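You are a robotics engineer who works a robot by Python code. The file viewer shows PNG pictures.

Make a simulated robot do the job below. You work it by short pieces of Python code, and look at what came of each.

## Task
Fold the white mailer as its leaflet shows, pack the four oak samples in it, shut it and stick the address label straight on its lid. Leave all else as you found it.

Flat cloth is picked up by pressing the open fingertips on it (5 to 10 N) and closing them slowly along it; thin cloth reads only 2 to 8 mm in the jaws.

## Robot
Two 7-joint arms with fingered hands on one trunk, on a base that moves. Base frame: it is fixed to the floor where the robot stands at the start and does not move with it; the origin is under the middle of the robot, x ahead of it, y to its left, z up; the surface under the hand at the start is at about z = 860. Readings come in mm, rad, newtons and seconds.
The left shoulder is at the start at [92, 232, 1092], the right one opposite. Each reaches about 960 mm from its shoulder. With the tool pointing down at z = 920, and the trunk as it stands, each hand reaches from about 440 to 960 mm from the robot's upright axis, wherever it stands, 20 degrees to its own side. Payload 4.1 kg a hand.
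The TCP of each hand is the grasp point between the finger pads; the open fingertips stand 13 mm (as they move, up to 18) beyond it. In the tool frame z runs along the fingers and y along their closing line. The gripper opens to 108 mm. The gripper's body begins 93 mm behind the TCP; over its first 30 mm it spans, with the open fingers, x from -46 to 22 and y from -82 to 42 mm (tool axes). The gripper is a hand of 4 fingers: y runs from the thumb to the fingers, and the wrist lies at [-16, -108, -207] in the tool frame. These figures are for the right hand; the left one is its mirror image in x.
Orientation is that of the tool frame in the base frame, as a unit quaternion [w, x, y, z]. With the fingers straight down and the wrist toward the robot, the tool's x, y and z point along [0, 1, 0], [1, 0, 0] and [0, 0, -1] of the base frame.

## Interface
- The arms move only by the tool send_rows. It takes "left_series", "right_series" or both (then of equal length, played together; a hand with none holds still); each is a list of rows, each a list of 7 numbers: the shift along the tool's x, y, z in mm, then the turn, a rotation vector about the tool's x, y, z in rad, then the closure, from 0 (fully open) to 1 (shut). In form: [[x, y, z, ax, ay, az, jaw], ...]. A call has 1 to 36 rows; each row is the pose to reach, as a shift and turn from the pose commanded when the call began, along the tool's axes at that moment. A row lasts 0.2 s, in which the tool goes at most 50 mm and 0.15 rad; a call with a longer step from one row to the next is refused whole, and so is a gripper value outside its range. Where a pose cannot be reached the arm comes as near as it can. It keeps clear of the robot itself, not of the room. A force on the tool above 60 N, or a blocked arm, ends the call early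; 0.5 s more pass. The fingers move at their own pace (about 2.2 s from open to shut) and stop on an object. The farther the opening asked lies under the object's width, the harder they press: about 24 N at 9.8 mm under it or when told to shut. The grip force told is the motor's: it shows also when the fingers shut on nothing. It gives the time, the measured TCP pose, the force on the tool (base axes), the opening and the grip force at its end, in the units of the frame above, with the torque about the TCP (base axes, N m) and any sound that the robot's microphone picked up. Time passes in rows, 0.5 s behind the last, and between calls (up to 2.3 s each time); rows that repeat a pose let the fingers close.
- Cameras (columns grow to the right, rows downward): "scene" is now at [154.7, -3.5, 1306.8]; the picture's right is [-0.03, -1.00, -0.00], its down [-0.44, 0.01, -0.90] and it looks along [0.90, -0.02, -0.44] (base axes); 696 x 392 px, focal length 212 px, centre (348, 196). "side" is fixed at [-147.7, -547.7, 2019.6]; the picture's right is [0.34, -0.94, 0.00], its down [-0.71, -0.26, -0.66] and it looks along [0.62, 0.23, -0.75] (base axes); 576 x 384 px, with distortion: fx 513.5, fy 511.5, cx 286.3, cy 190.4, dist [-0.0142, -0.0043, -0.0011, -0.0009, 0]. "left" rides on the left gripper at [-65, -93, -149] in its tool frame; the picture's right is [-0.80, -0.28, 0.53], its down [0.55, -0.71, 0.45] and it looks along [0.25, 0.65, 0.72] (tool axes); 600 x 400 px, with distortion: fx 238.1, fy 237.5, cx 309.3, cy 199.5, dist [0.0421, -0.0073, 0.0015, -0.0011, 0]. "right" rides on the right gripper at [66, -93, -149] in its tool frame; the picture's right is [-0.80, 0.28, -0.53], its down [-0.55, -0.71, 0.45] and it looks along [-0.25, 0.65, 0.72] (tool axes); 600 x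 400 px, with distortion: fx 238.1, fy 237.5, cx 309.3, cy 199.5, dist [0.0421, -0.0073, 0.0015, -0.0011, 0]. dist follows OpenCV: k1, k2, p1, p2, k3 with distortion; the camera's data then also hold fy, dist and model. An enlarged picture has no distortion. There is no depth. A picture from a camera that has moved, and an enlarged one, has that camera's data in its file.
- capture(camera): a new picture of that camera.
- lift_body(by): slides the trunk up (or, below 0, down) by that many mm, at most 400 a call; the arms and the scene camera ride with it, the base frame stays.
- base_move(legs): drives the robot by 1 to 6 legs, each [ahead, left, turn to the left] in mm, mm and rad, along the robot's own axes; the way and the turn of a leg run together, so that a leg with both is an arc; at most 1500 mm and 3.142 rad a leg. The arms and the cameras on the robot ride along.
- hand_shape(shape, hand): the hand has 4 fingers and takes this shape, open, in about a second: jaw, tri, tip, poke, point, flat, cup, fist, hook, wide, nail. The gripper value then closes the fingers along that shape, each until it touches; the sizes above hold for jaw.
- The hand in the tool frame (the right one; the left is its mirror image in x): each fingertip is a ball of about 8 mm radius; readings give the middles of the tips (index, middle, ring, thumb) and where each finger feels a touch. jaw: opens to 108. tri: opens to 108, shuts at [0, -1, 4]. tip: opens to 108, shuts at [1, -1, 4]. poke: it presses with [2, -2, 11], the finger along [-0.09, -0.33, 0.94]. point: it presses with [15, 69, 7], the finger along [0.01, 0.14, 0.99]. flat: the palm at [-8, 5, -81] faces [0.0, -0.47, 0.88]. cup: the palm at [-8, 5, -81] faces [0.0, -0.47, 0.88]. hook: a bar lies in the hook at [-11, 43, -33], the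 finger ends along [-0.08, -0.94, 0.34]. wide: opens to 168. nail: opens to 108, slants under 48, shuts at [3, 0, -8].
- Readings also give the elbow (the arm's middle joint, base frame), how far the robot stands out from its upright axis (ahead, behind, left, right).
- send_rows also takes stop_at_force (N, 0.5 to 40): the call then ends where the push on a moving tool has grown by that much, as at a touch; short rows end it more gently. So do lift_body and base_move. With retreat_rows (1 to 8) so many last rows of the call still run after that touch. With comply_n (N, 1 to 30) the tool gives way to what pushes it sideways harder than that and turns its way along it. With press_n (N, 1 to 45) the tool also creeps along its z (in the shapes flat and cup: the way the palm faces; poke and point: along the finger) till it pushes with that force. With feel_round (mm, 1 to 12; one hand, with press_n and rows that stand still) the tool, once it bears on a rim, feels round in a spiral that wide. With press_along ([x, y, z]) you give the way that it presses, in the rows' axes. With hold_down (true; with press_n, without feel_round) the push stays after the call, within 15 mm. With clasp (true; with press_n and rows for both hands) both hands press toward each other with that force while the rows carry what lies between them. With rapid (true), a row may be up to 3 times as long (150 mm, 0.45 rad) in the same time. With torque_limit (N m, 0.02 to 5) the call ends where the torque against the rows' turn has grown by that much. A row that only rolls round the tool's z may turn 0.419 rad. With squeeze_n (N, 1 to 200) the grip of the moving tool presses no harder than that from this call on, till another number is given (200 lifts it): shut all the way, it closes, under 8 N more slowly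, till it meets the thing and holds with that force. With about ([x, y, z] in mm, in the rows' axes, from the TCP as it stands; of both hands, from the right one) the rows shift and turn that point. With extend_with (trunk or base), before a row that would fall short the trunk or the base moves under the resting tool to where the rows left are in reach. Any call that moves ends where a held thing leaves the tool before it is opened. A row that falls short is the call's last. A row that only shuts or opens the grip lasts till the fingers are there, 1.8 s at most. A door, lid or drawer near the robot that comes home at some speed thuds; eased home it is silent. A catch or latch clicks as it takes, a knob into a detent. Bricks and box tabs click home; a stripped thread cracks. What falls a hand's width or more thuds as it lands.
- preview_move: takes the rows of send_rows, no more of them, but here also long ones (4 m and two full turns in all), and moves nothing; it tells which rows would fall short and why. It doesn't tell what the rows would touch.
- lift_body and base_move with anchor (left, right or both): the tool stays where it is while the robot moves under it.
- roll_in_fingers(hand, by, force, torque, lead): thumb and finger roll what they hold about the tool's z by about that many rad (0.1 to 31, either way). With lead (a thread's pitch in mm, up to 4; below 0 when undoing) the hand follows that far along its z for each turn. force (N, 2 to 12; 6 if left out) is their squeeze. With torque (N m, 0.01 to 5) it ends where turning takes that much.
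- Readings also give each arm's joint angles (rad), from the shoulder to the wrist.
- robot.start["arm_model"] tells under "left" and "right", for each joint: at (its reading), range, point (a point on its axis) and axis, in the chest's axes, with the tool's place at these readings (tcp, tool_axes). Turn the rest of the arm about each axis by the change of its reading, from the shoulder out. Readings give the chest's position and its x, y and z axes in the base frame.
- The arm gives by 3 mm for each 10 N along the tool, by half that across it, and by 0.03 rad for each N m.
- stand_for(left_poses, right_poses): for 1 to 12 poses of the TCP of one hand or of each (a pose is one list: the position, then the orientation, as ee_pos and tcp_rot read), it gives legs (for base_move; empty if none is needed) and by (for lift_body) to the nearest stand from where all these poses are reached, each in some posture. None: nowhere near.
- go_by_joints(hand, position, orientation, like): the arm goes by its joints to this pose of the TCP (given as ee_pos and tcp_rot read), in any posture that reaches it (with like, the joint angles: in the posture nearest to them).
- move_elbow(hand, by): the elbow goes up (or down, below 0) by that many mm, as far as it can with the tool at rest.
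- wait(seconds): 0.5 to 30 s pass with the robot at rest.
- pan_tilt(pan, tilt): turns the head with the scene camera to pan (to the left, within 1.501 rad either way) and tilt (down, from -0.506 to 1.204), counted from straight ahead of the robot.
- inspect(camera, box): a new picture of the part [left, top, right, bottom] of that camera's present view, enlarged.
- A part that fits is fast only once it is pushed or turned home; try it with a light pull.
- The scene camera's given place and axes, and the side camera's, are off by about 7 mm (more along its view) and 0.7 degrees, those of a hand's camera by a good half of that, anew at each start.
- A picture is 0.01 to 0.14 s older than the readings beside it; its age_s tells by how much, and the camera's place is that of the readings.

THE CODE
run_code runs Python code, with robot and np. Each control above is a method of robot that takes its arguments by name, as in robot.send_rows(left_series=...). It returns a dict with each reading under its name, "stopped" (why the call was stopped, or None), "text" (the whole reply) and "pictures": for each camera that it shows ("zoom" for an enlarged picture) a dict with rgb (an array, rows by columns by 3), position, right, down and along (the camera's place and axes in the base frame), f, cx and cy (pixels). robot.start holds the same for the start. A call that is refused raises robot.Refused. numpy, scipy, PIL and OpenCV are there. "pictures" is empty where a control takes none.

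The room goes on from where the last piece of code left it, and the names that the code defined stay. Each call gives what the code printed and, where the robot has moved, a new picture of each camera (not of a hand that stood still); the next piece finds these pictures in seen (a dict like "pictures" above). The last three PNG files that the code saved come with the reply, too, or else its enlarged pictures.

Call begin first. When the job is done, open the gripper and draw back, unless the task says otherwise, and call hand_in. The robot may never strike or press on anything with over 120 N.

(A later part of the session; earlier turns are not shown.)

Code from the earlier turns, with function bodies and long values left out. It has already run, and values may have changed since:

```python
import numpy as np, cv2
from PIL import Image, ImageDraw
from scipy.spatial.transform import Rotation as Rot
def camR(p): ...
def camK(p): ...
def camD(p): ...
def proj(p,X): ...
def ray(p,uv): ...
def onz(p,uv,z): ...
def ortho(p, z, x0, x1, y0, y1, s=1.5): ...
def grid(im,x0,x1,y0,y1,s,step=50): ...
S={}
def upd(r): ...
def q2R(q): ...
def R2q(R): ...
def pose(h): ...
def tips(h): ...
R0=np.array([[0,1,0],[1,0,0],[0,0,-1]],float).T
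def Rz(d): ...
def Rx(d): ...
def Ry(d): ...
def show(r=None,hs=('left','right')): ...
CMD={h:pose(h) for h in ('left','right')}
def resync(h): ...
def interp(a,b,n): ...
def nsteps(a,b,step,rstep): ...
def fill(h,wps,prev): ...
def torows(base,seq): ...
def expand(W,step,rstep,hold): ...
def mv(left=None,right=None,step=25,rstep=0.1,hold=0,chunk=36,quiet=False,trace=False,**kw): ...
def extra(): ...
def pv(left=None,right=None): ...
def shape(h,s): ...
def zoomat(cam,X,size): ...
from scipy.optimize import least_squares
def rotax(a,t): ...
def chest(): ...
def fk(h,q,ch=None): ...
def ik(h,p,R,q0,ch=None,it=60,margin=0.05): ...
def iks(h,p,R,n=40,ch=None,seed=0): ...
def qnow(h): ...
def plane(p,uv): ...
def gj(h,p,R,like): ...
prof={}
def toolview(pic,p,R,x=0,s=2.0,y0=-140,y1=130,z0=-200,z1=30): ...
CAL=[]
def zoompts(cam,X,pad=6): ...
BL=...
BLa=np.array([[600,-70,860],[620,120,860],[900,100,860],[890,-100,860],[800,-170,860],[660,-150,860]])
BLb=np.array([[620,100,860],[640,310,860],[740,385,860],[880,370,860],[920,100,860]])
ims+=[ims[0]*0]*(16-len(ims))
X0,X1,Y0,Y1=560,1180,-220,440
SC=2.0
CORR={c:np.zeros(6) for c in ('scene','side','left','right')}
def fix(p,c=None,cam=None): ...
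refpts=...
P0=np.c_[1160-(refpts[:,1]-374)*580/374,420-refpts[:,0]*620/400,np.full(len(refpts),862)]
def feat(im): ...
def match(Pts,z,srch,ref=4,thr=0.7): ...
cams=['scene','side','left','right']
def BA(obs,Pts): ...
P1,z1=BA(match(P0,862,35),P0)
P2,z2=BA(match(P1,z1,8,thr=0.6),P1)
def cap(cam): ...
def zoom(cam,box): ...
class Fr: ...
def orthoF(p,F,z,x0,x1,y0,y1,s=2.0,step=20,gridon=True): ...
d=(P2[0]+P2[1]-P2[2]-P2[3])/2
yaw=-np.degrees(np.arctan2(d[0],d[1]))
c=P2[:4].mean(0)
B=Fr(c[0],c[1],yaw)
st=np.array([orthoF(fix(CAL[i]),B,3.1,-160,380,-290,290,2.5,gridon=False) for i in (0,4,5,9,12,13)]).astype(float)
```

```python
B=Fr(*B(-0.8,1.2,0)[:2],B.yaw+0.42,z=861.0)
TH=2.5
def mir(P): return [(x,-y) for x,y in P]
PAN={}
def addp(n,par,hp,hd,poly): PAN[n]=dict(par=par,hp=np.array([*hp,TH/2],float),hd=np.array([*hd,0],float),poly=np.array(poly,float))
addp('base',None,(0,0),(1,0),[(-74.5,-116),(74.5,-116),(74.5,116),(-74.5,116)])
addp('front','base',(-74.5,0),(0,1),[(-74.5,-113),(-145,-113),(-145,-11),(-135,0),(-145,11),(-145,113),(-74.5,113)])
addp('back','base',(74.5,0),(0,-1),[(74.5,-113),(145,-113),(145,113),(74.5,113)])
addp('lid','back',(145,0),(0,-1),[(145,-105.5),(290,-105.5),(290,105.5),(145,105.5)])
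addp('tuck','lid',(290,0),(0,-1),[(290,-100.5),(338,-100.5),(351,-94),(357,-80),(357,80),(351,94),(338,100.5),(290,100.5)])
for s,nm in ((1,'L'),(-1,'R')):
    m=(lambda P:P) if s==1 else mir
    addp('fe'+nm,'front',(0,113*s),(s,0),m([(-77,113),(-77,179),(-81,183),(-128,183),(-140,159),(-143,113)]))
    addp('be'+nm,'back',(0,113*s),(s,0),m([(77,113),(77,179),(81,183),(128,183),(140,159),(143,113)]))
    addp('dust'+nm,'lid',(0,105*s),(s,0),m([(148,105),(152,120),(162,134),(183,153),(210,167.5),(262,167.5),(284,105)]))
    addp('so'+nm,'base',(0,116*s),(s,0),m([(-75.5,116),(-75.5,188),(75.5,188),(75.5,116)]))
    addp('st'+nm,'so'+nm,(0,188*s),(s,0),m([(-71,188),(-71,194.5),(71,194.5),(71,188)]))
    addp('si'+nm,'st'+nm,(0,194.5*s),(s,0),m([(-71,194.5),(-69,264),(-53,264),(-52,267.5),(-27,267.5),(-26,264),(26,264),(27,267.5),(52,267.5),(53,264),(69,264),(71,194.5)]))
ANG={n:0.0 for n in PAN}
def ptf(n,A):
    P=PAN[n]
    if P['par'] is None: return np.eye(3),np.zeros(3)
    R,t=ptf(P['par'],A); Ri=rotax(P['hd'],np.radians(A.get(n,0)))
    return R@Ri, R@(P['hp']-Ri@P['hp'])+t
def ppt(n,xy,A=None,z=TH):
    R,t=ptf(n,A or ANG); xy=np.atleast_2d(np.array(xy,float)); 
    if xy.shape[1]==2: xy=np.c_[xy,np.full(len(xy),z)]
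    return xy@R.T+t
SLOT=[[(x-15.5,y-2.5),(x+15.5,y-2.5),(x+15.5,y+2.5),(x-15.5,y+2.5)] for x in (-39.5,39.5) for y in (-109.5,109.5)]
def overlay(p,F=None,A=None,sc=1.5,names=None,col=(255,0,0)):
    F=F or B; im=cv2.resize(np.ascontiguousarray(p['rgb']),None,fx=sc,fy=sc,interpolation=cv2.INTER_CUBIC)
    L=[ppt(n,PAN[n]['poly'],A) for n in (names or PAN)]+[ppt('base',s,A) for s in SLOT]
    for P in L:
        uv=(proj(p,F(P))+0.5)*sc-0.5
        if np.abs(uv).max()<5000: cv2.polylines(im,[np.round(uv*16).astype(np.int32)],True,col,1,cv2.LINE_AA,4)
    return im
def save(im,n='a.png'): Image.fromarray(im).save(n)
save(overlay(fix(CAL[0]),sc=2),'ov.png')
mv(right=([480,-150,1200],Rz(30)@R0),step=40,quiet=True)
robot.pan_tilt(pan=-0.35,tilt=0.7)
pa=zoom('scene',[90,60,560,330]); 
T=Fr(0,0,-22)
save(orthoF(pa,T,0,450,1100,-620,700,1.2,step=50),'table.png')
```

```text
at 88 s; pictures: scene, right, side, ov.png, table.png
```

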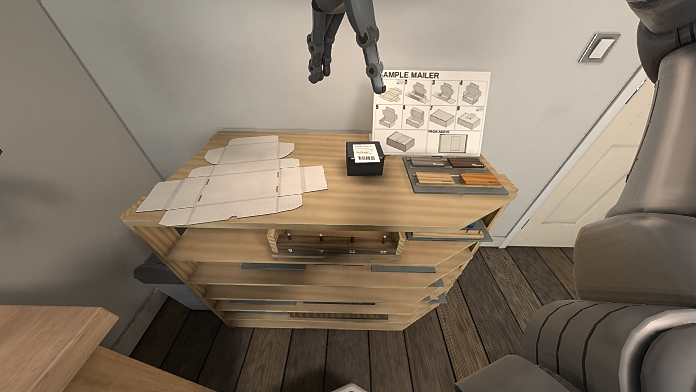

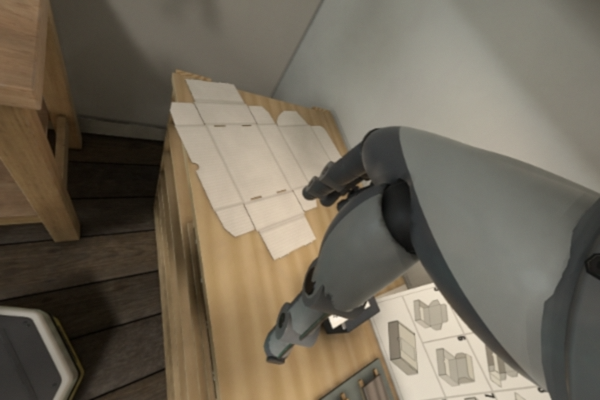

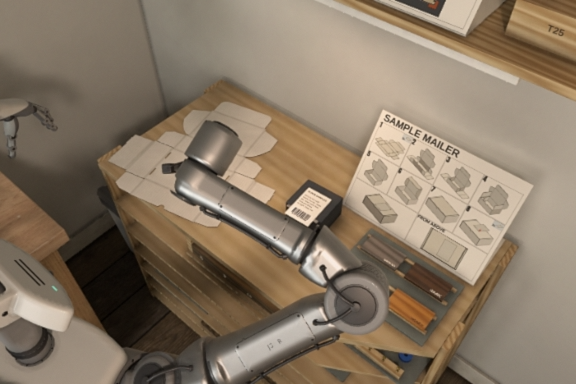

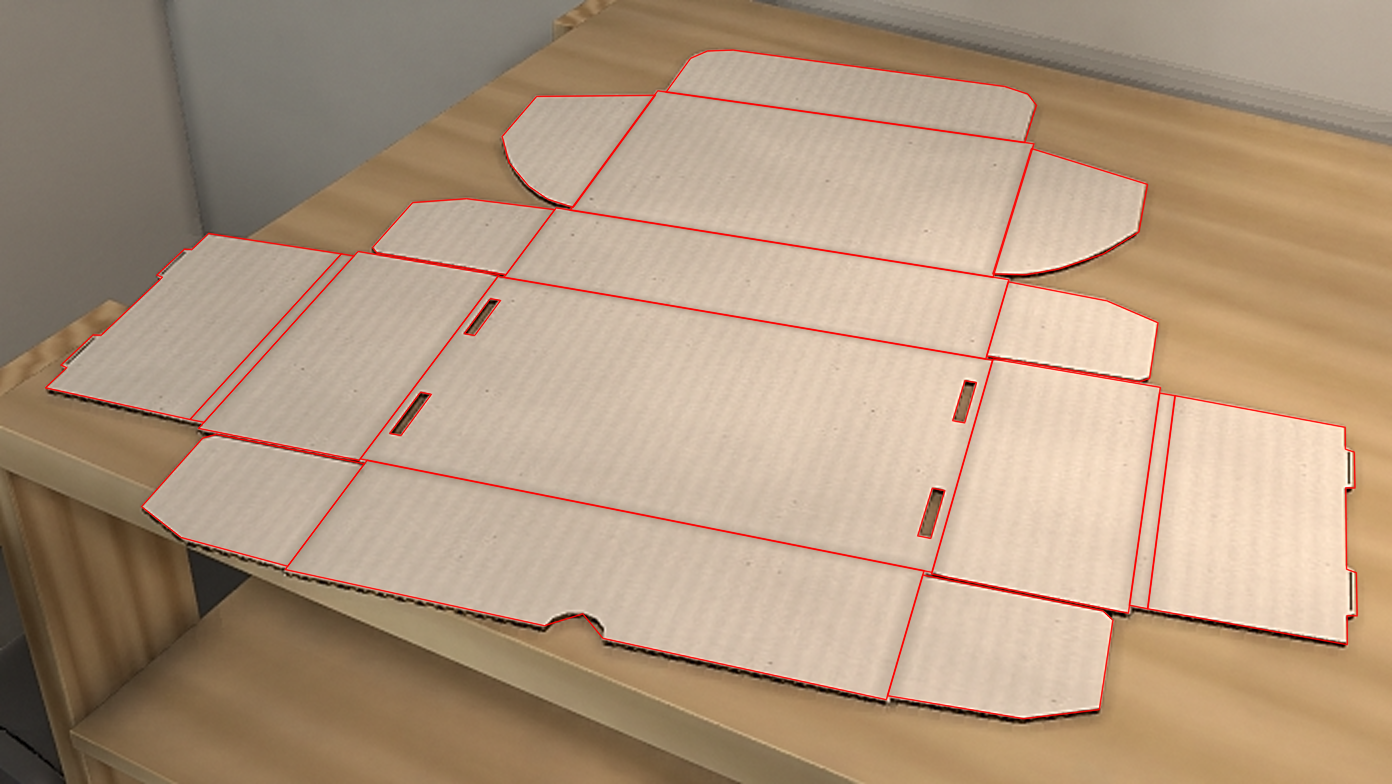

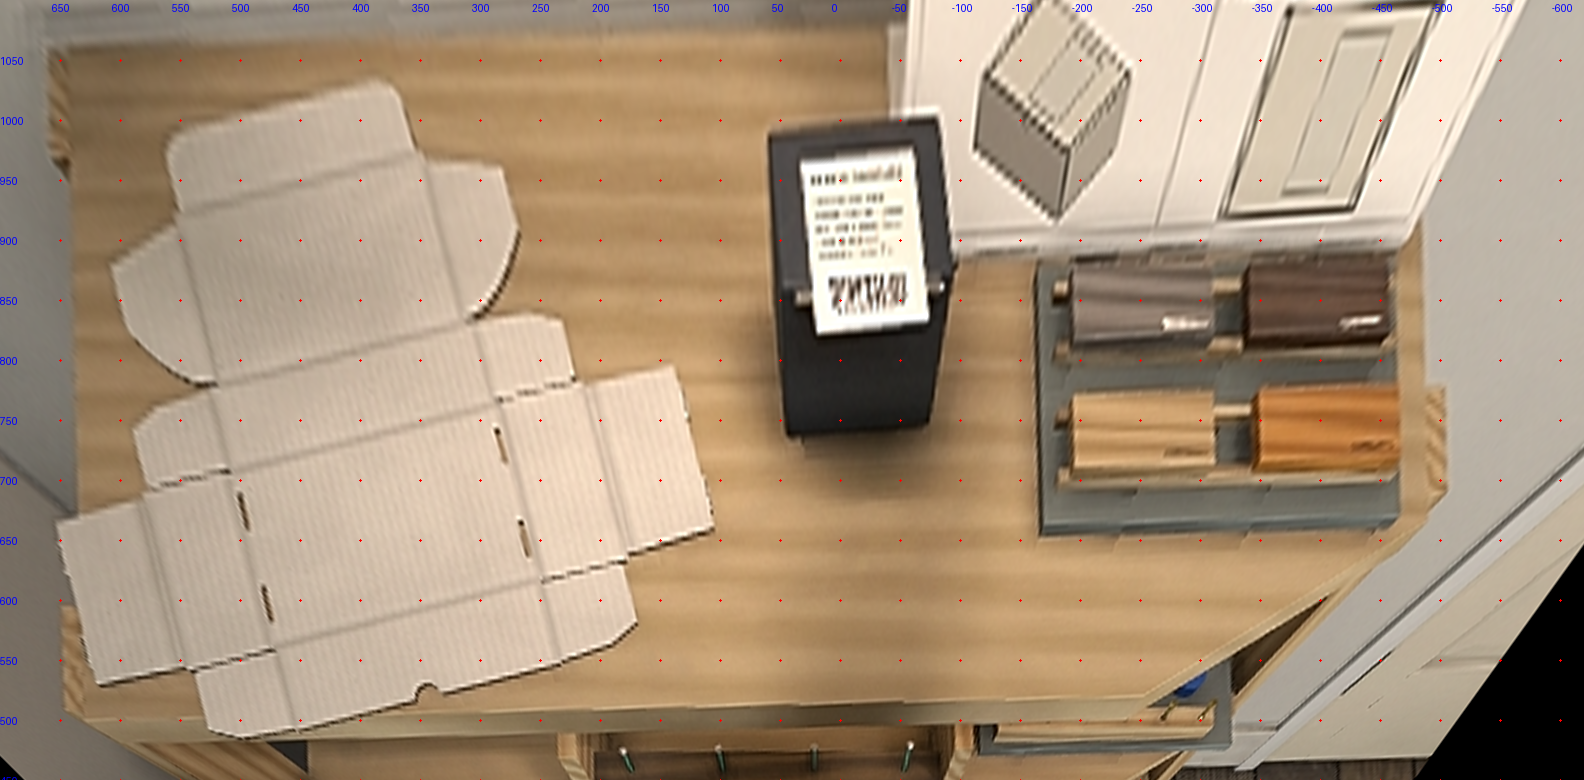

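```python
T=Fr(0,0,-20.85,z=861)
def tri(pairs):
    A=np.zeros((3,3)); b=np.zeros(3)
    for p,uv in pairs:
        d=ray(p,[uv])[0]; M=np.eye(3)-np.outer(d,d); A+=M; b+=M@np.array(p['position'])
    X=np.linalg.solve(A,b)
    return X
robot.pan_tilt(pan=0.8,tilt=0.5)
mv(left=([600,200,1150],Rz(-10)@R0),right=([520,-250,1150],Rz(20)@R0),step=40,quiet=True)
pa=cap('scene'); upd(robot.lift_body(by=150)); pb=cap('scene'); upd(robot.lift_body(by=-150)); resync('left'); resync('right')
save(np.vstack([cv2.resize(p['rgb'],None,fx=2,fy=2) for p in (pa,pb)]))
print(pa['position'],pb['position'],S['left_elbow'])
```

```text
[ 122.635   72.53  1301.203] [ 123.835   71.631 1448.204] [334.4, 504.5, 1214.1]
at 96 s; pictures: scene, right, left, side, a.png
```

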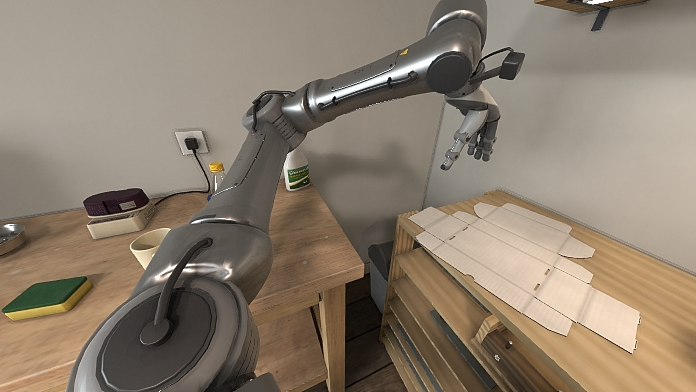

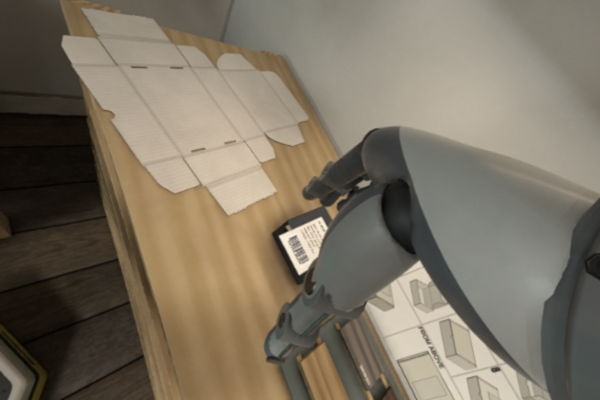

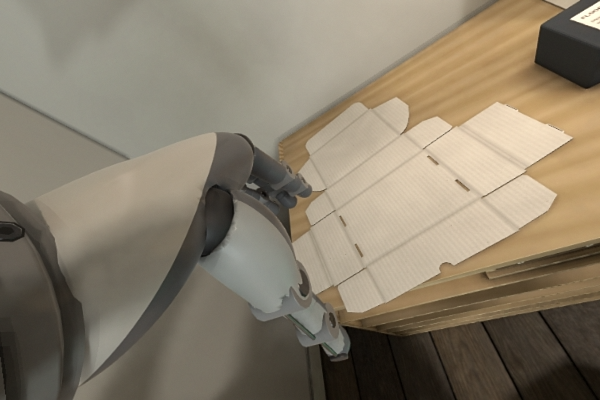

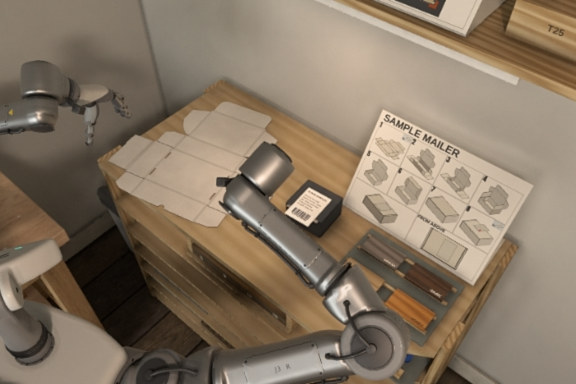

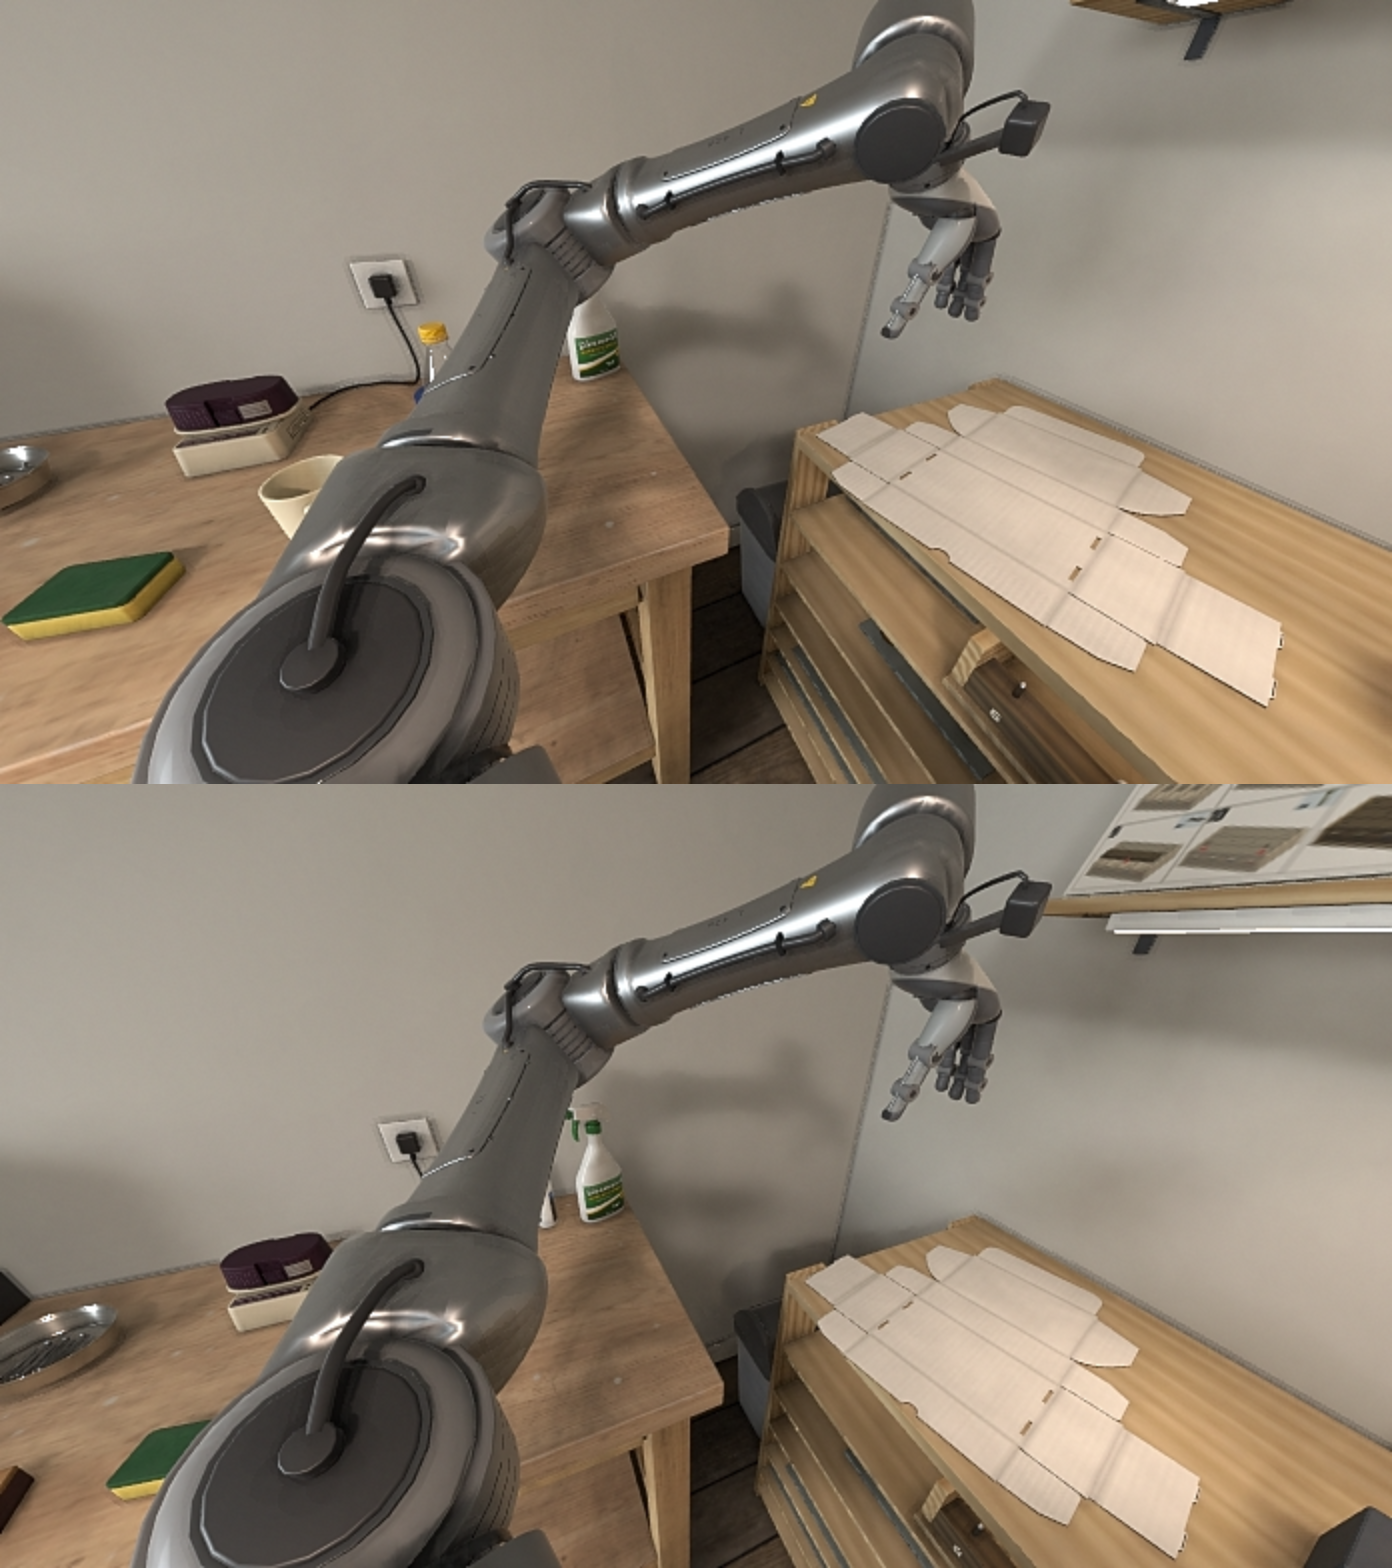

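```python
def two(a,b): return tri([(pa,[a[0]/2,a[1]/2]),(pb,[b[0]/2,(b[1]-784)/2])])
c=two((728,528),(723,1384)); print('bench corner',c,T.inv(c))
x=two((596,380),(601,1221)); print('spray base',x,T.inv(x))
zb=c[2]
for nm,uv in [('edge',(10,770)),('mug',(300,560)),('glue',(420,440)),('spray',(596,380))]:
    x=onz(pa,[[uv[0]/2,uv[1]/2]],zb)[0]; print(nm,x,T.inv(x))
print(S['chest position'],S['robot x, y, heading'])
```

```text
bench corner [426.247 320.809 880.455] [284.151 451.512  19.455]
spray base [524.103 790.289 879.547] [208.5   925.078  18.547]
edge [-157.601  539.311  880.455] [-339.233  447.9     19.455]
mug [ 24.428 633.917 880.455] [-202.797  601.1     19.455]
glue [193.975 802.199 880.455] [-104.248  818.708   19.455]
spray [524.443 787.946 880.455] [209.652 923.008  19.455]
[3.8, -0.0, 1070.0] [-1.8, -1.8, 0.001]
at 96 s; pictures: none, as the robot has not moved
```

```python
def seg(a,b,ra,rb=None,n=None):
    a=np.array(a,float); b=np.array(b,float); rb=ra if rb is None else rb
    n=n or max(2,int(np.linalg.norm(b-a)/6)+1)
    return [np.r_[a+(b-a)*t,ra+(rb-ra)*t] for t in np.linspace(0,1,n)]
KN=[(9,33,-85),(-13,37,-92),(-35,33,-92)]; TB=(-2,-33,-102)
CURL=[[(-12,37,-35),(-11,5,-36),(-11,-4,-46)],[(-32,30,-42),(-29,0,-45),(-28,-8,-57)]]
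FJ={'jaw':[[(9,46,-35),(9,55,-9),(9.3,61.3,3.1)],[(-12,66,-48),(-11,66,-17),(-10.5,62.2,4.2)],[(-32,62,-48),(-30,63,-18),(-27.8,62.9,0.4)],[(0,-50,-52),(-4,-58,-20),(-6.8,-61,2.6)]],
 'jaw1':[[(10,19,-33),(10,9,-8),(10,8,4)],[(-11,38,-37),(-10,20,-12),(-10,8,4)],[(-31,33,-37),(-29,17,-12),(-28,8,0)],[(5,-29,-48),(3,-15,-18),(1,-8,3)]],
 'poke':[[(5,20,-35),(3,12,-9),(1.9,1.5,3.4)]]+CURL+[[(2,-47,-52),(5,-22,-26),(6.6,-0.7,-43)]],
 'point':[[(13,57,-37),(14,66,-11),(15.1,68.7,0.2)]]+CURL+[[(8,-20,-47),(10,11,-27),(11.8,37.5,-31.2)]],
 'tip':[[(4,50,-35),(2,58,-10),(0.6,60.4,4.5)]]+CURL+[[(0,-46,-50),(-4,-54,-18),(-7,-55,2.5)]],
 'tip.7':[[(4,40,-33),(2,33,-8),(0.8,23.3,3.8)]]+CURL+[[(2,-46,-50),(0,-36,-17),(-2,-24.3,3.3)]],
 'tip1':[[(5,20,-32),(3,12,-7),(1.7,6,5)]]+CURL+[[(5,-31,-48),(3,-16,-16),(1.4,-6,3.6)]],
 'nail':[[(4,56,-39),(2,47,-14),(0.2,32.4,-7)]]+CURL+[[(2,-48,-50),(0,-55,-18),(-1.7,-31.3,-8.2)]],
 'flat':[[(11,73,-52),(12,94,-34),(13.1,104.1,-25.9)],[(-12,76,-50),(-12,100,-28),(-11.6,110.9,-16.8)],[(-35,68,-52),(-35,89,-30),(-34.8,99.4,-20)],[(8,2,-58),(12,31,-35),(14.4,52.5,-29.2)]]}
def handmodel(sh):
    L=[]; tag=[]
    def add(s,t): L.extend(s); tag.extend([t]*len(s))
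    for i in range(3):
        a,b,c=FJ[sh][i]; add(seg(KN[i],a,9)+seg(a,b,8.5),'f%d'%i); add(seg(b,c,8),'tip%d'%i)
    a,b,c=FJ[sh][3]; add(seg(TB,a,17,12)+seg(a,b,9.5),'th'); add(seg(b,c,8.5),'tip3')
    for x,x2 in ((8,0),(-13,-16),(-34,-30)): add(seg((x,25,-92),(x2,-50,-128),14,20,8),'palm')
    add(seg((-16,-62,-146),(-16,-108,-207),33,50,5),'wrist'); add(seg((20,-80,-150),(66,-98,-155),9,9,4)+[np.array([72,-103,-160,27.])],'cam')
    return np.array(L),np.array(tag)
HM={k:handmodel(k) for k in FJ}
def spheres(h,sh,p,R):
    M,t=HM[sh]; M=M.copy()
    if h=='left': M[:,0]*=-1
    return M[:,:3]@R.T+p,M[:,3],t
def drawhand(im,pic,h,sh,p,R,sc=1):
    C,r,t=spheres(h,sh,p,R); uv=proj(pic,C)*sc; d=(C-pic['position'])@pic['along']
    for a,b,c in zip(uv,r,d): cv2.circle(im,(int(a[0]),int(a[1])),int(b/c*pic['f']*sc),(0,255,0),1,cv2.LINE_AA)
    return im
ims=[]
for k,sh in (('jaw','jaw'),('poke','poke'),('point','point'),('flat','flat'),('nail0.55','nail'),('tip0.7','tip.7')):
    pic,p,R,_=prof[k]; pic=fix(pic,cam='scene'); ims.append(drawhand(pic['rgb'].copy(),pic,'right',sh,p,R)[:,120:620])
save(np.vstack([np.hstack(ims[:3]),np.hstack(ims[3:])]))
```

```text
at 96 s; pictures: a.png
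```

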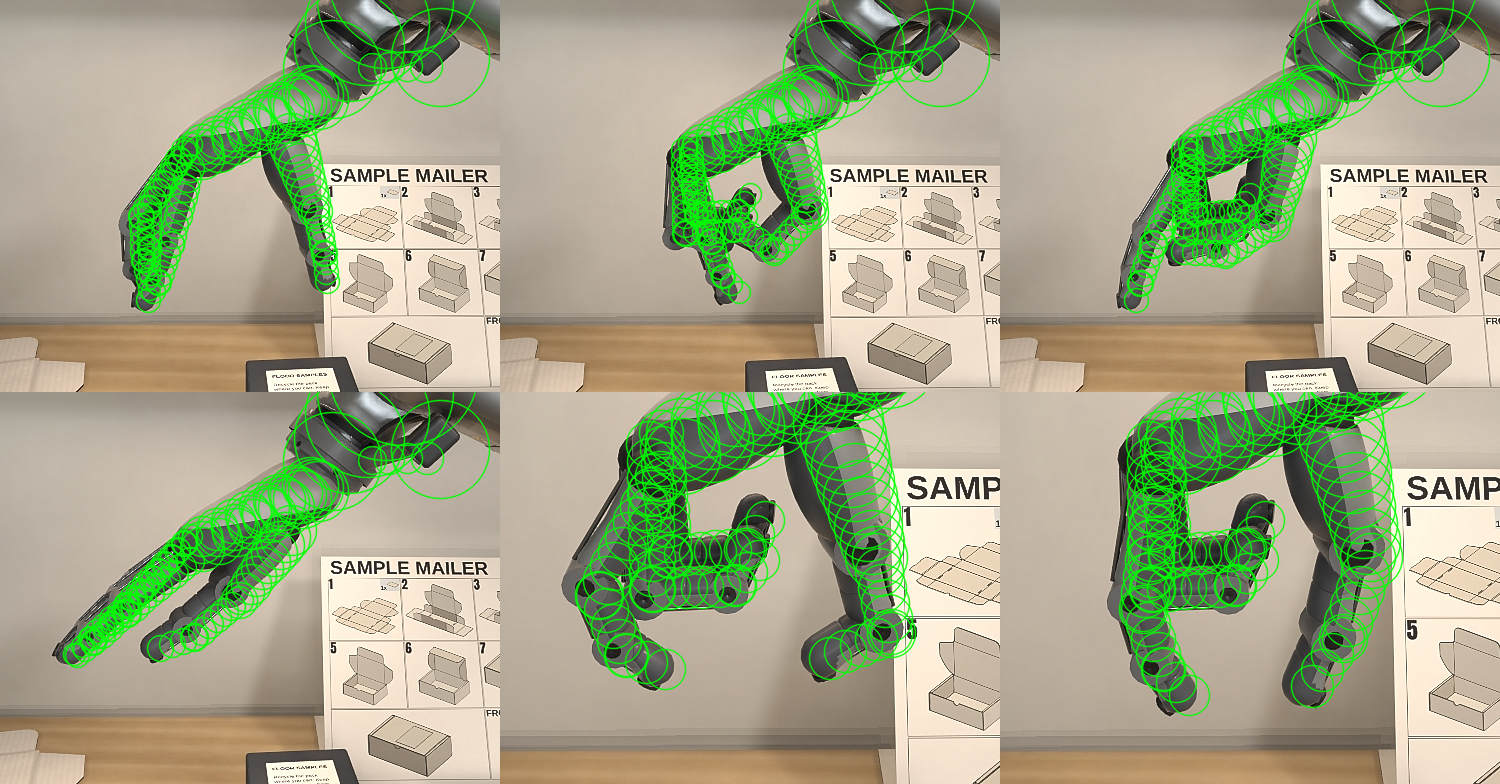

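```python
def sync(): resync('left'); resync('right')
def drive(x,y,hd,**kw):
    X,Y,H=S['robot x, y, heading']; d=Rz(-np.degrees(H))@np.array([x-X,y-Y,0]); dth=np.radians(hd)-H
    # a leg is an arc: rotate the chord back by half the turn
    d=Rz(-np.degrees(dth)/2)@d*(1 if abs(dth)<1e-6 else (dth/2)/np.sin(dth/2))
    r=upd(robot.base_move(legs=[[float(d[0]),float(d[1]),float(dth)]],**kw)); sync(); print('base',S['robot x, y, heading'],r['stopped'],extra()); return r
def lift(by,**kw):
    r=upd(robot.lift_body(by=by,**kw)); 
    if 'anchor' not in kw: sync()
    print('chest',S['chest position'],r['stopped']); return r
def head(X):
    x,y,H=S['robot x, y, heading']; c=np.array(S['chest position'])+Rz(np.degrees(H))@[70,0,240]; d=Rz(-np.degrees(H))@(np.array(X)-c)
    return upd(robot.pan_tilt(pan=float(np.arctan2(d[1],d[0])),tilt=float(min(1.2,np.arctan2(-d[2],np.hypot(d[0],d[1]))))))
mv(left=([540,330,1130],Rz(-10)@R0),right=([520,-300,1130],Rz(10)@R0),step=40,quiet=True)
t=T(40,115,0); drive(t[0],t[1],-5)
for pan,tilt in [(0.7,0.3),(-0.7,0.8),(0,0.7)]:
    robot.pan_tilt(pan=pan,tilt=tilt); CAL.append(zoompts('scene',BL))
lift(100); CAL.append(zoompts('scene',BL)); CAL.append(zoompts('scene',BLa)); CAL.append(zoompts('scene',BLb))
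print([ (np.round(p['position']),p['f']) for p in CAL[-6:]])
```

```text
base [81.9, 91.6, -0.09] None 
chest [84.1, 94.9, 1170.0] None
[(array([ 217.,  151., 1323.]), 485.8), (array([ 196.,   30., 1275.]), 453.2), (array([ 226.,   84., 1284.]), 767.3), (array([ 226.,   84., 1384.]), 831.0), (array([ 226.,   84., 1384.]), 1158.3), (array([ 226.,   84., 1384.]), 1150.3)]
at 106 s; pictures: scene, right, left, side, 146_zoom.png, 148_zoom.png, 150_zoom.png
```

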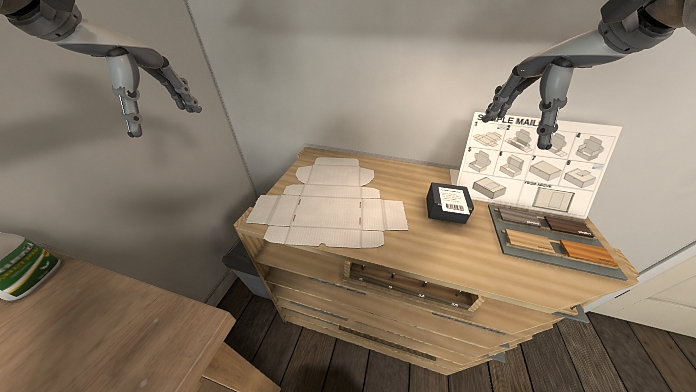

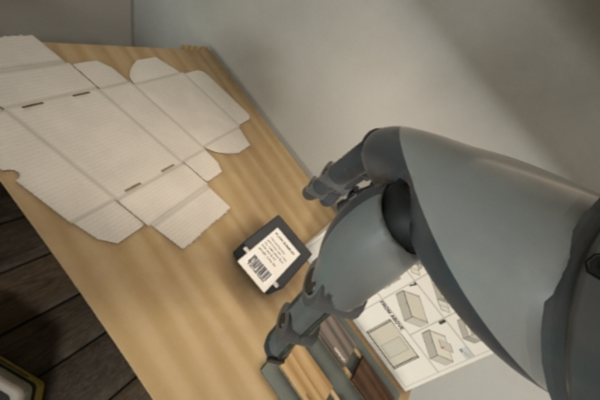

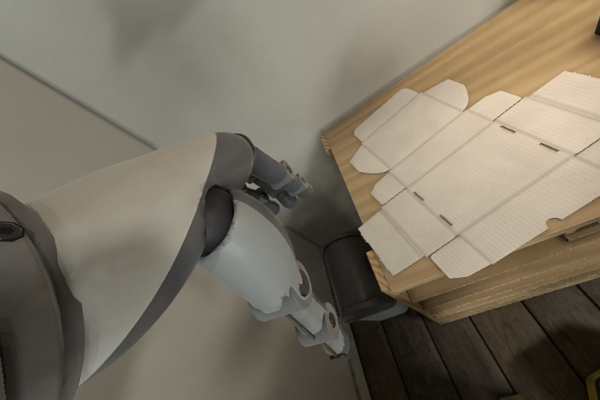

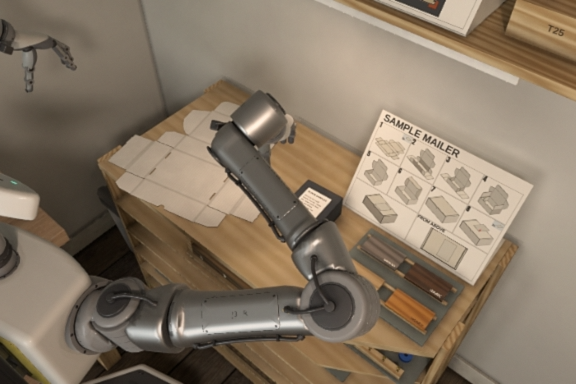

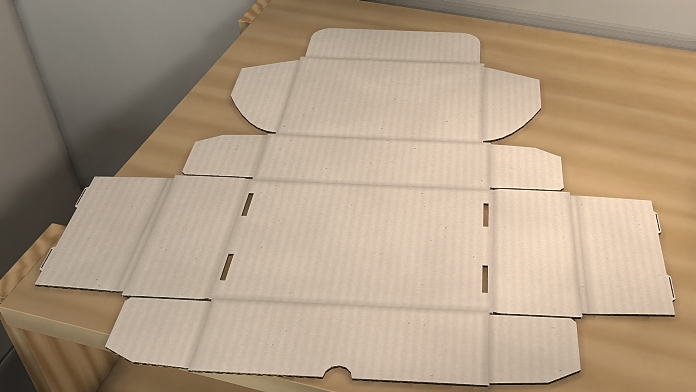

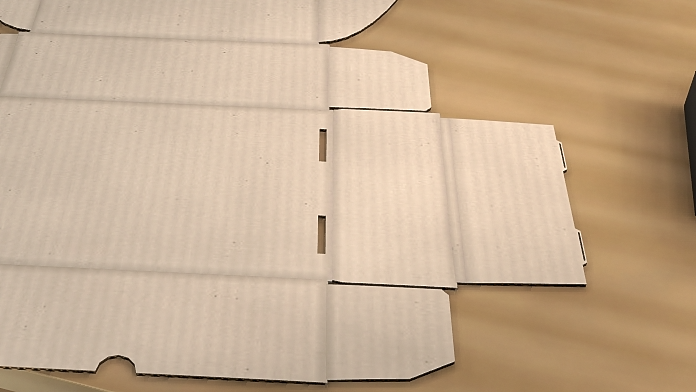

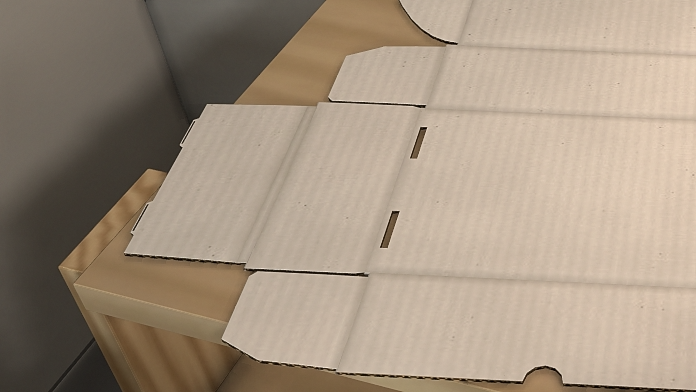

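```python
def unfix(p):
    c=CORR[p['cam']]; R2=camR(p); R=Rot.from_rotvec(c[3:]/1000).as_matrix().T@R2; q=dict(p)
    q['position']=np.array(p['position'])-R.T@c[:3]; q['right'],q['down'],q['along']=R; return q
for i in range(14,20): CAL[i]=unfix(CAL[i])
obs=match(P2,z2,10,thr=0.6)
for i in range(len(CAL)):
    e=[onz(fix(CAL[i]),[uv],P2[j][2])[0]-P2[j] for ii,j,uv in obs if ii==i]
    print(i,CAL[i]['cam'],len(e),np.median(e,0)[:2] if e else None)
P3,z3=BA(obs,P2); print((P3-P2).mean(0))
for i in range(len(CAL)):
    e=[onz(fix(CAL[i]),[uv],P3[j][2])[0]-P3[j] for ii,j,uv in obs if ii==i]
    print(i,CAL[i]['cam'],len(e),np.median(e,0)[:2] if e else None)
```

```text
0 scene 21 [ 0.411 -0.212]
1 scene 9 [ 0.468 -0.481]
2 scene 8 [ 0.368 -0.534]
3 right 17 [ 0.214 -0.125]
4 left 22 [0.057 0.04 ]
5 side 21 [ 0.363 -0.244]
6 side 7 [ 0.528 -0.677]
7 side 11 [ 0.279 -0.642]
8 right 17 [-0.498 -0.144]
9 right 21 [ 0.565 -0.597]
10 right 17 [2.186 0.345]
11 left 16 [1.53  0.362]
12 left 19 [-0.508 -1.273]
13 left 16 [-1.289  0.015]
14 scene 19 [-5.19  -1.731]
15 scene 22 [5.199 0.143]
16 scene 23 [1.308 0.5  ]
17 scene 22 [0.983 0.341]
18 scene 9 [ 1.32 -0.06]
19 scene 8 [ 0.91  -0.029]
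325 median res mm 0.23318774705456258 z 861.8343591428242
scene [ 3.208  2.638  5.767 10.355 -0.093 15.098]
side [-4.25   5.737  3.214  2.56  -0.382 -1.12 ]
left [-2.745  3.66   5.392 -5.42  -0.733  3.149]
right [ 3.383  0.659  6.215 -1.143 -6.813 -9.408]
[ 0.078 -0.886 -1.878]
0 scene 21 [-0.142 -0.137]
1 scene 9 [-0.418 -0.292]
2 scene 8 [-0.277 -0.358]
3 right 17 [-0.46  -0.211]
4 left 22 [-0.189  0.527]
5 side 21 [0.066 0.125]
6 side 7 [-0.004 -0.135]
7 side 11 [-0.035 -0.132]
8 right 17 [-0.672 -0.322]
9 right 21 [0.52  0.176]
10 right 17 [2.071 0.391]
11 left 16 [1.402 0.52 ]
12 left 19 [-1.143 -0.882]
13 left 16 [-0.692 -0.262]
14 scene 19 [0.104 0.13 ]
15 scene 22 [0.309 0.081]
16 scene 23 [-0.066  0.204]
17 scene 22 [0.092 0.065]
18 scene 9 [ 0.077 -0.172]
19 scene 8 [-0.131 -0.19 ]
at 106 s; pictures: none, as the robot has not moved
```

```python
B=Fr(B.o[0]+0.08,B.o[1]-0.9,B.yaw,z=859.5); T=Fr(0,0,-20.85,z=859.5)
def HR(yaw=0,pitch=0,roll=0,F=None): return (F or B).R@Rz(yaw)@Ry(-pitch)@Rx(roll)@R0
def tiploc(h,sh,i=0):
    t=np.array(FJ[sh][i][2],float)
    if h=='left': t[0]*=-1
    return t
def at(h,sh,X,R,i=0,j=None): return (np.array(X,float)-R@tiploc(h,sh,i),R,j)
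import matplotlib.path as mpath
def paneldist(n,Cb,A):
    R,t=ptf(n,A); L=(Cb-t)@R; poly=PAN[n]['poly']; a=poly; b=np.roll(poly,-1,0); ab=b-a
    tt=np.clip(((L[:,None,:2]-a)*ab).sum(2)/(ab*ab).sum(1),0,1); d2=np.linalg.norm(L[:,None,:2]-(a+tt[...,None]*ab),axis=2).min(1)
    d2[mpath.Path(poly).contains_points(L[:,:2])]=0
    return np.hypot(d2,np.maximum(0,np.abs(L[:,2]-TH/2)-TH/2))
def boxd(C,F,lo,hi):
    L=F.inv(C); return np.linalg.norm(np.maximum(0,np.maximum(np.array(lo)-L,L-np.array(hi))),axis=1)
def clear(h,sh,p,R,A=None,F=None,other=None,lim=12,skip=()):
    A=A or ANG; F=F or B; C,r,t=spheres(h,sh,p,R); Cb=F.inv(C); D={}
    for n in PAN: D[n]=paneldist(n,Cb,A)-r
    D['table']=boxd(C,T,(514,-480,-25),(1080,640,0))-r
    D['disp']=boxd(C,T,(735,-100,0),(880,35,80))-r
    D['bench']=boxd(C,T,(-900,450,-800),(285,1000,21))-r
    D['under']=boxd(C,T,(470,-350,-800),(1080,240,-45))-r
    if other is not None:
        C2,r2,_=spheres(*other); D['other']=(np.linalg.norm(C[:,None]-C2,axis=2)-r2).min(1)-r
    out=[]
    for n,d in D.items():
        for g in np.unique(t):
            m=d[t==g].min()
            if m<lim and g not in skip: out.append((round(float(m),1),str(g),n))
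    return sorted(out)
def reach(h,P,q0=None,pr=True):
    q=qnow(h) if q0 is None else np.array(q0); out=[]; prev=CMD[h]+(0,) if q0 is None else (P[0][0],P[0][1],0)
    for w in P:
        w=(w[0],w[1],0)
        for s in interp(prev,w,nsteps(prev,w,60,0.3)): q,e,er,pts=ik(h,s[0],s[1],q)
        prev=w; out.append((e,er,q,pts[3]))
        if pr: print('   ik',round(e,1),round(er,2),np.round(q,2),'elbow',np.round(pts[3]))
    return out
RL=HR(-45,10); RR=HR(45,10)
wl=at('left','poke',B(0,85,40),RL); wr=at('right','poke',B(0,-85,40),RR)
print(clear('left','poke',*wl[:2],other=('right','poke',*wr[:2]),lim=80)[:5])
reach('left',[wl]); reach('right',[wr])
shape('left','poke'); shape('right','poke')
print(S['left_fingertips'],S['right_fingertips'])
mv(left=[(wl[0]+[0,0,100],RL),wl],right=[(wr[0]+[0,0,100],RR),wr],step=40)
print(B.inv(tips('left')[0]),B.inv(tips('right')[0]),S['left_elbow'],S['right_elbow'])
```

```text
Traceback (most recent call last):
  File "code21", line 9, in <module>
    import matplotlib.path as mpath
ModuleNotFoundError: No module named 'matplotlib'
at 106 s; pictures: none, as the robot has not moved
```

```python
def inpoly(poly,P):
    a=poly; b=np.roll(poly,-1,0); x,y=P[:,0:1],P[:,1:2]
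    c=((a[:,1]>y)!=(b[:,1]>y))&(x<(b[:,0]-a[:,0])*(y-a[:,1])/(b[:,1]-a[:,1]+1e-12)+a[:,0]); return c.sum(1)%2==1
def paneldist(n,Cb,A):
    R,t=ptf(n,A); L=(Cb-t)@R; poly=PAN[n]['poly']; a=poly; b=np.roll(poly,-1,0); ab=b-a
    tt=np.clip(((L[:,None,:2]-a)*ab).sum(2)/(ab*ab).sum(1),0,1); d2=np.linalg.norm(L[:,None,:2]-(a+tt[...,None]*ab),axis=2).min(1)
    d2[inpoly(poly,L[:,:2])]=0
    return np.hypot(d2,np.maximum(0,np.abs(L[:,2]-TH/2)-TH/2))
def boxd(C,F,lo,hi):
    L=F.inv(C); return np.linalg.norm(np.maximum(0,np.maximum(np.array(lo)-L,L-np.array(hi))),axis=1)
def clear(h,sh,p,R,A=None,F=None,other=None,lim=12,skip=()):
    A=A or ANG; F=F or B; C,r,t=spheres(h,sh,p,R); Cb=F.inv(C); D={}
    for n in PAN: D[n]=paneldist(n,Cb,A)-r
    D['table']=boxd(C,T,(514,-480,-25),(1080,640,0))-r
    D['disp']=boxd(C,T,(735,-100,0),(880,35,80))-r
    D['bench']=boxd(C,T,(-900,450,-800),(285,1000,21))-r
    D['under']=boxd(C,T,(470,-350,-800),(1080,240,-45))-r
    if other is not None:
        C2,r2,_=spheres(*other); D['other']=(np.linalg.norm(C[:,None]-C2,axis=2)-r2).min(1)-r
    out=[]
    for n,d in D.items():
        if d.min()>=lim: continue
        for g in np.unique(t):
            m=d[t==g].min()
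            if m<lim and g not in skip: out.append((round(float(m),1),str(g),n))
    return sorted(out)
def reach(h,P,q0=None,pr=True):
    q=qnow(h) if q0 is None else np.array(q0); out=[]; prev=CMD[h]+(0,) if q0 is None else (P[0][0],P[0][1],0)
    for w in P:
        w=(w[0],w[1],0)
        for s in interp(prev,w,nsteps(prev,w,60,0.3)): q,e,er,pts=ik(h,s[0],s[1],q)
        prev=w; out.append((e,er,q,pts[3]))
        if pr: print('   ik',round(e,1),round(er,2),np.round(q,2),'elbow',np.round(pts[3]))
    return out
RL=HR(-45,10); RR=HR(45,10)
wl=at('left','poke',B(0,85,30),RL); wr=at('right','poke',B(0,-85,30),RR)
print(clear('left','poke',*wl[:2],other=('right','poke',*wr[:2]),lim=80)[:5])
reach('left',[wl]); reach('right',[wr])
shape('left','poke'); shape('right','poke')
print(S['left_fingertips'],S['right_fingertips'])
mv(left=[(wl[0]+[0,0,100],RL),wl],right=[(wr[0]+[0,0,100],RR),wr],step=40)
print(B.inv(tips('left')[0]),B.inv(tips('right')[0]),S['left_elbow'],S['right_elbow'])
```

```text
[(19.5, 'tip0', 'base'), (22.0, 'tip0', 'table'), (33.0, 'f0', 'base'), (33.4, 'tip0', 'soL'), (35.5, 'f0', 'table')]
   ik 0.1 0.0 [ 0.97  1.04 -1.11  1.94  1.06 -0.69  0.36] elbow [ 468.  575. 1098.]
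   ik 0.0 0.0 [ 1.19  0.84 -1.41  1.93  0.66 -0.75  0.96] elbow [ 452. -373. 1117.]
[[-3.1, -0.4, 2.8], [9.1, -4.0, -49.9], [27.2, -7.6, -59.3], [-5.3, -3.1, -43.8]] [[2.0, 6.3, 4.9], [-9.0, -2.5, -48.7], [-27.1, -7.1, -56.1], [7.1, -0.3, -42.0]]
t 113.5 stopped: None
  left pos [761.3 187.7 892.9] F [ 0.2 -0.1  0. ] M [0.04 0.   0.01] w 0.0 gf 0.2 poke
  right pos [736.5  11.7 891.8] F [0.1 0.4 0.4] M [ 0.02 -0.03  0.01] w 0.3 gf 0.0 poke
  > left joints allow a turn about the tool's z of: [3.316, -2.618]
  > right joints allow a turn about the tool's z of: [2.269, -0.524]
[-0.573 86.126 30.57 ] [ -0.457 -87.014  29.337] [466.3, 576.7, 1091.3] [448.1, -375.9, 1108.2]
at 114 s; pictures: scene, right, left, side
```

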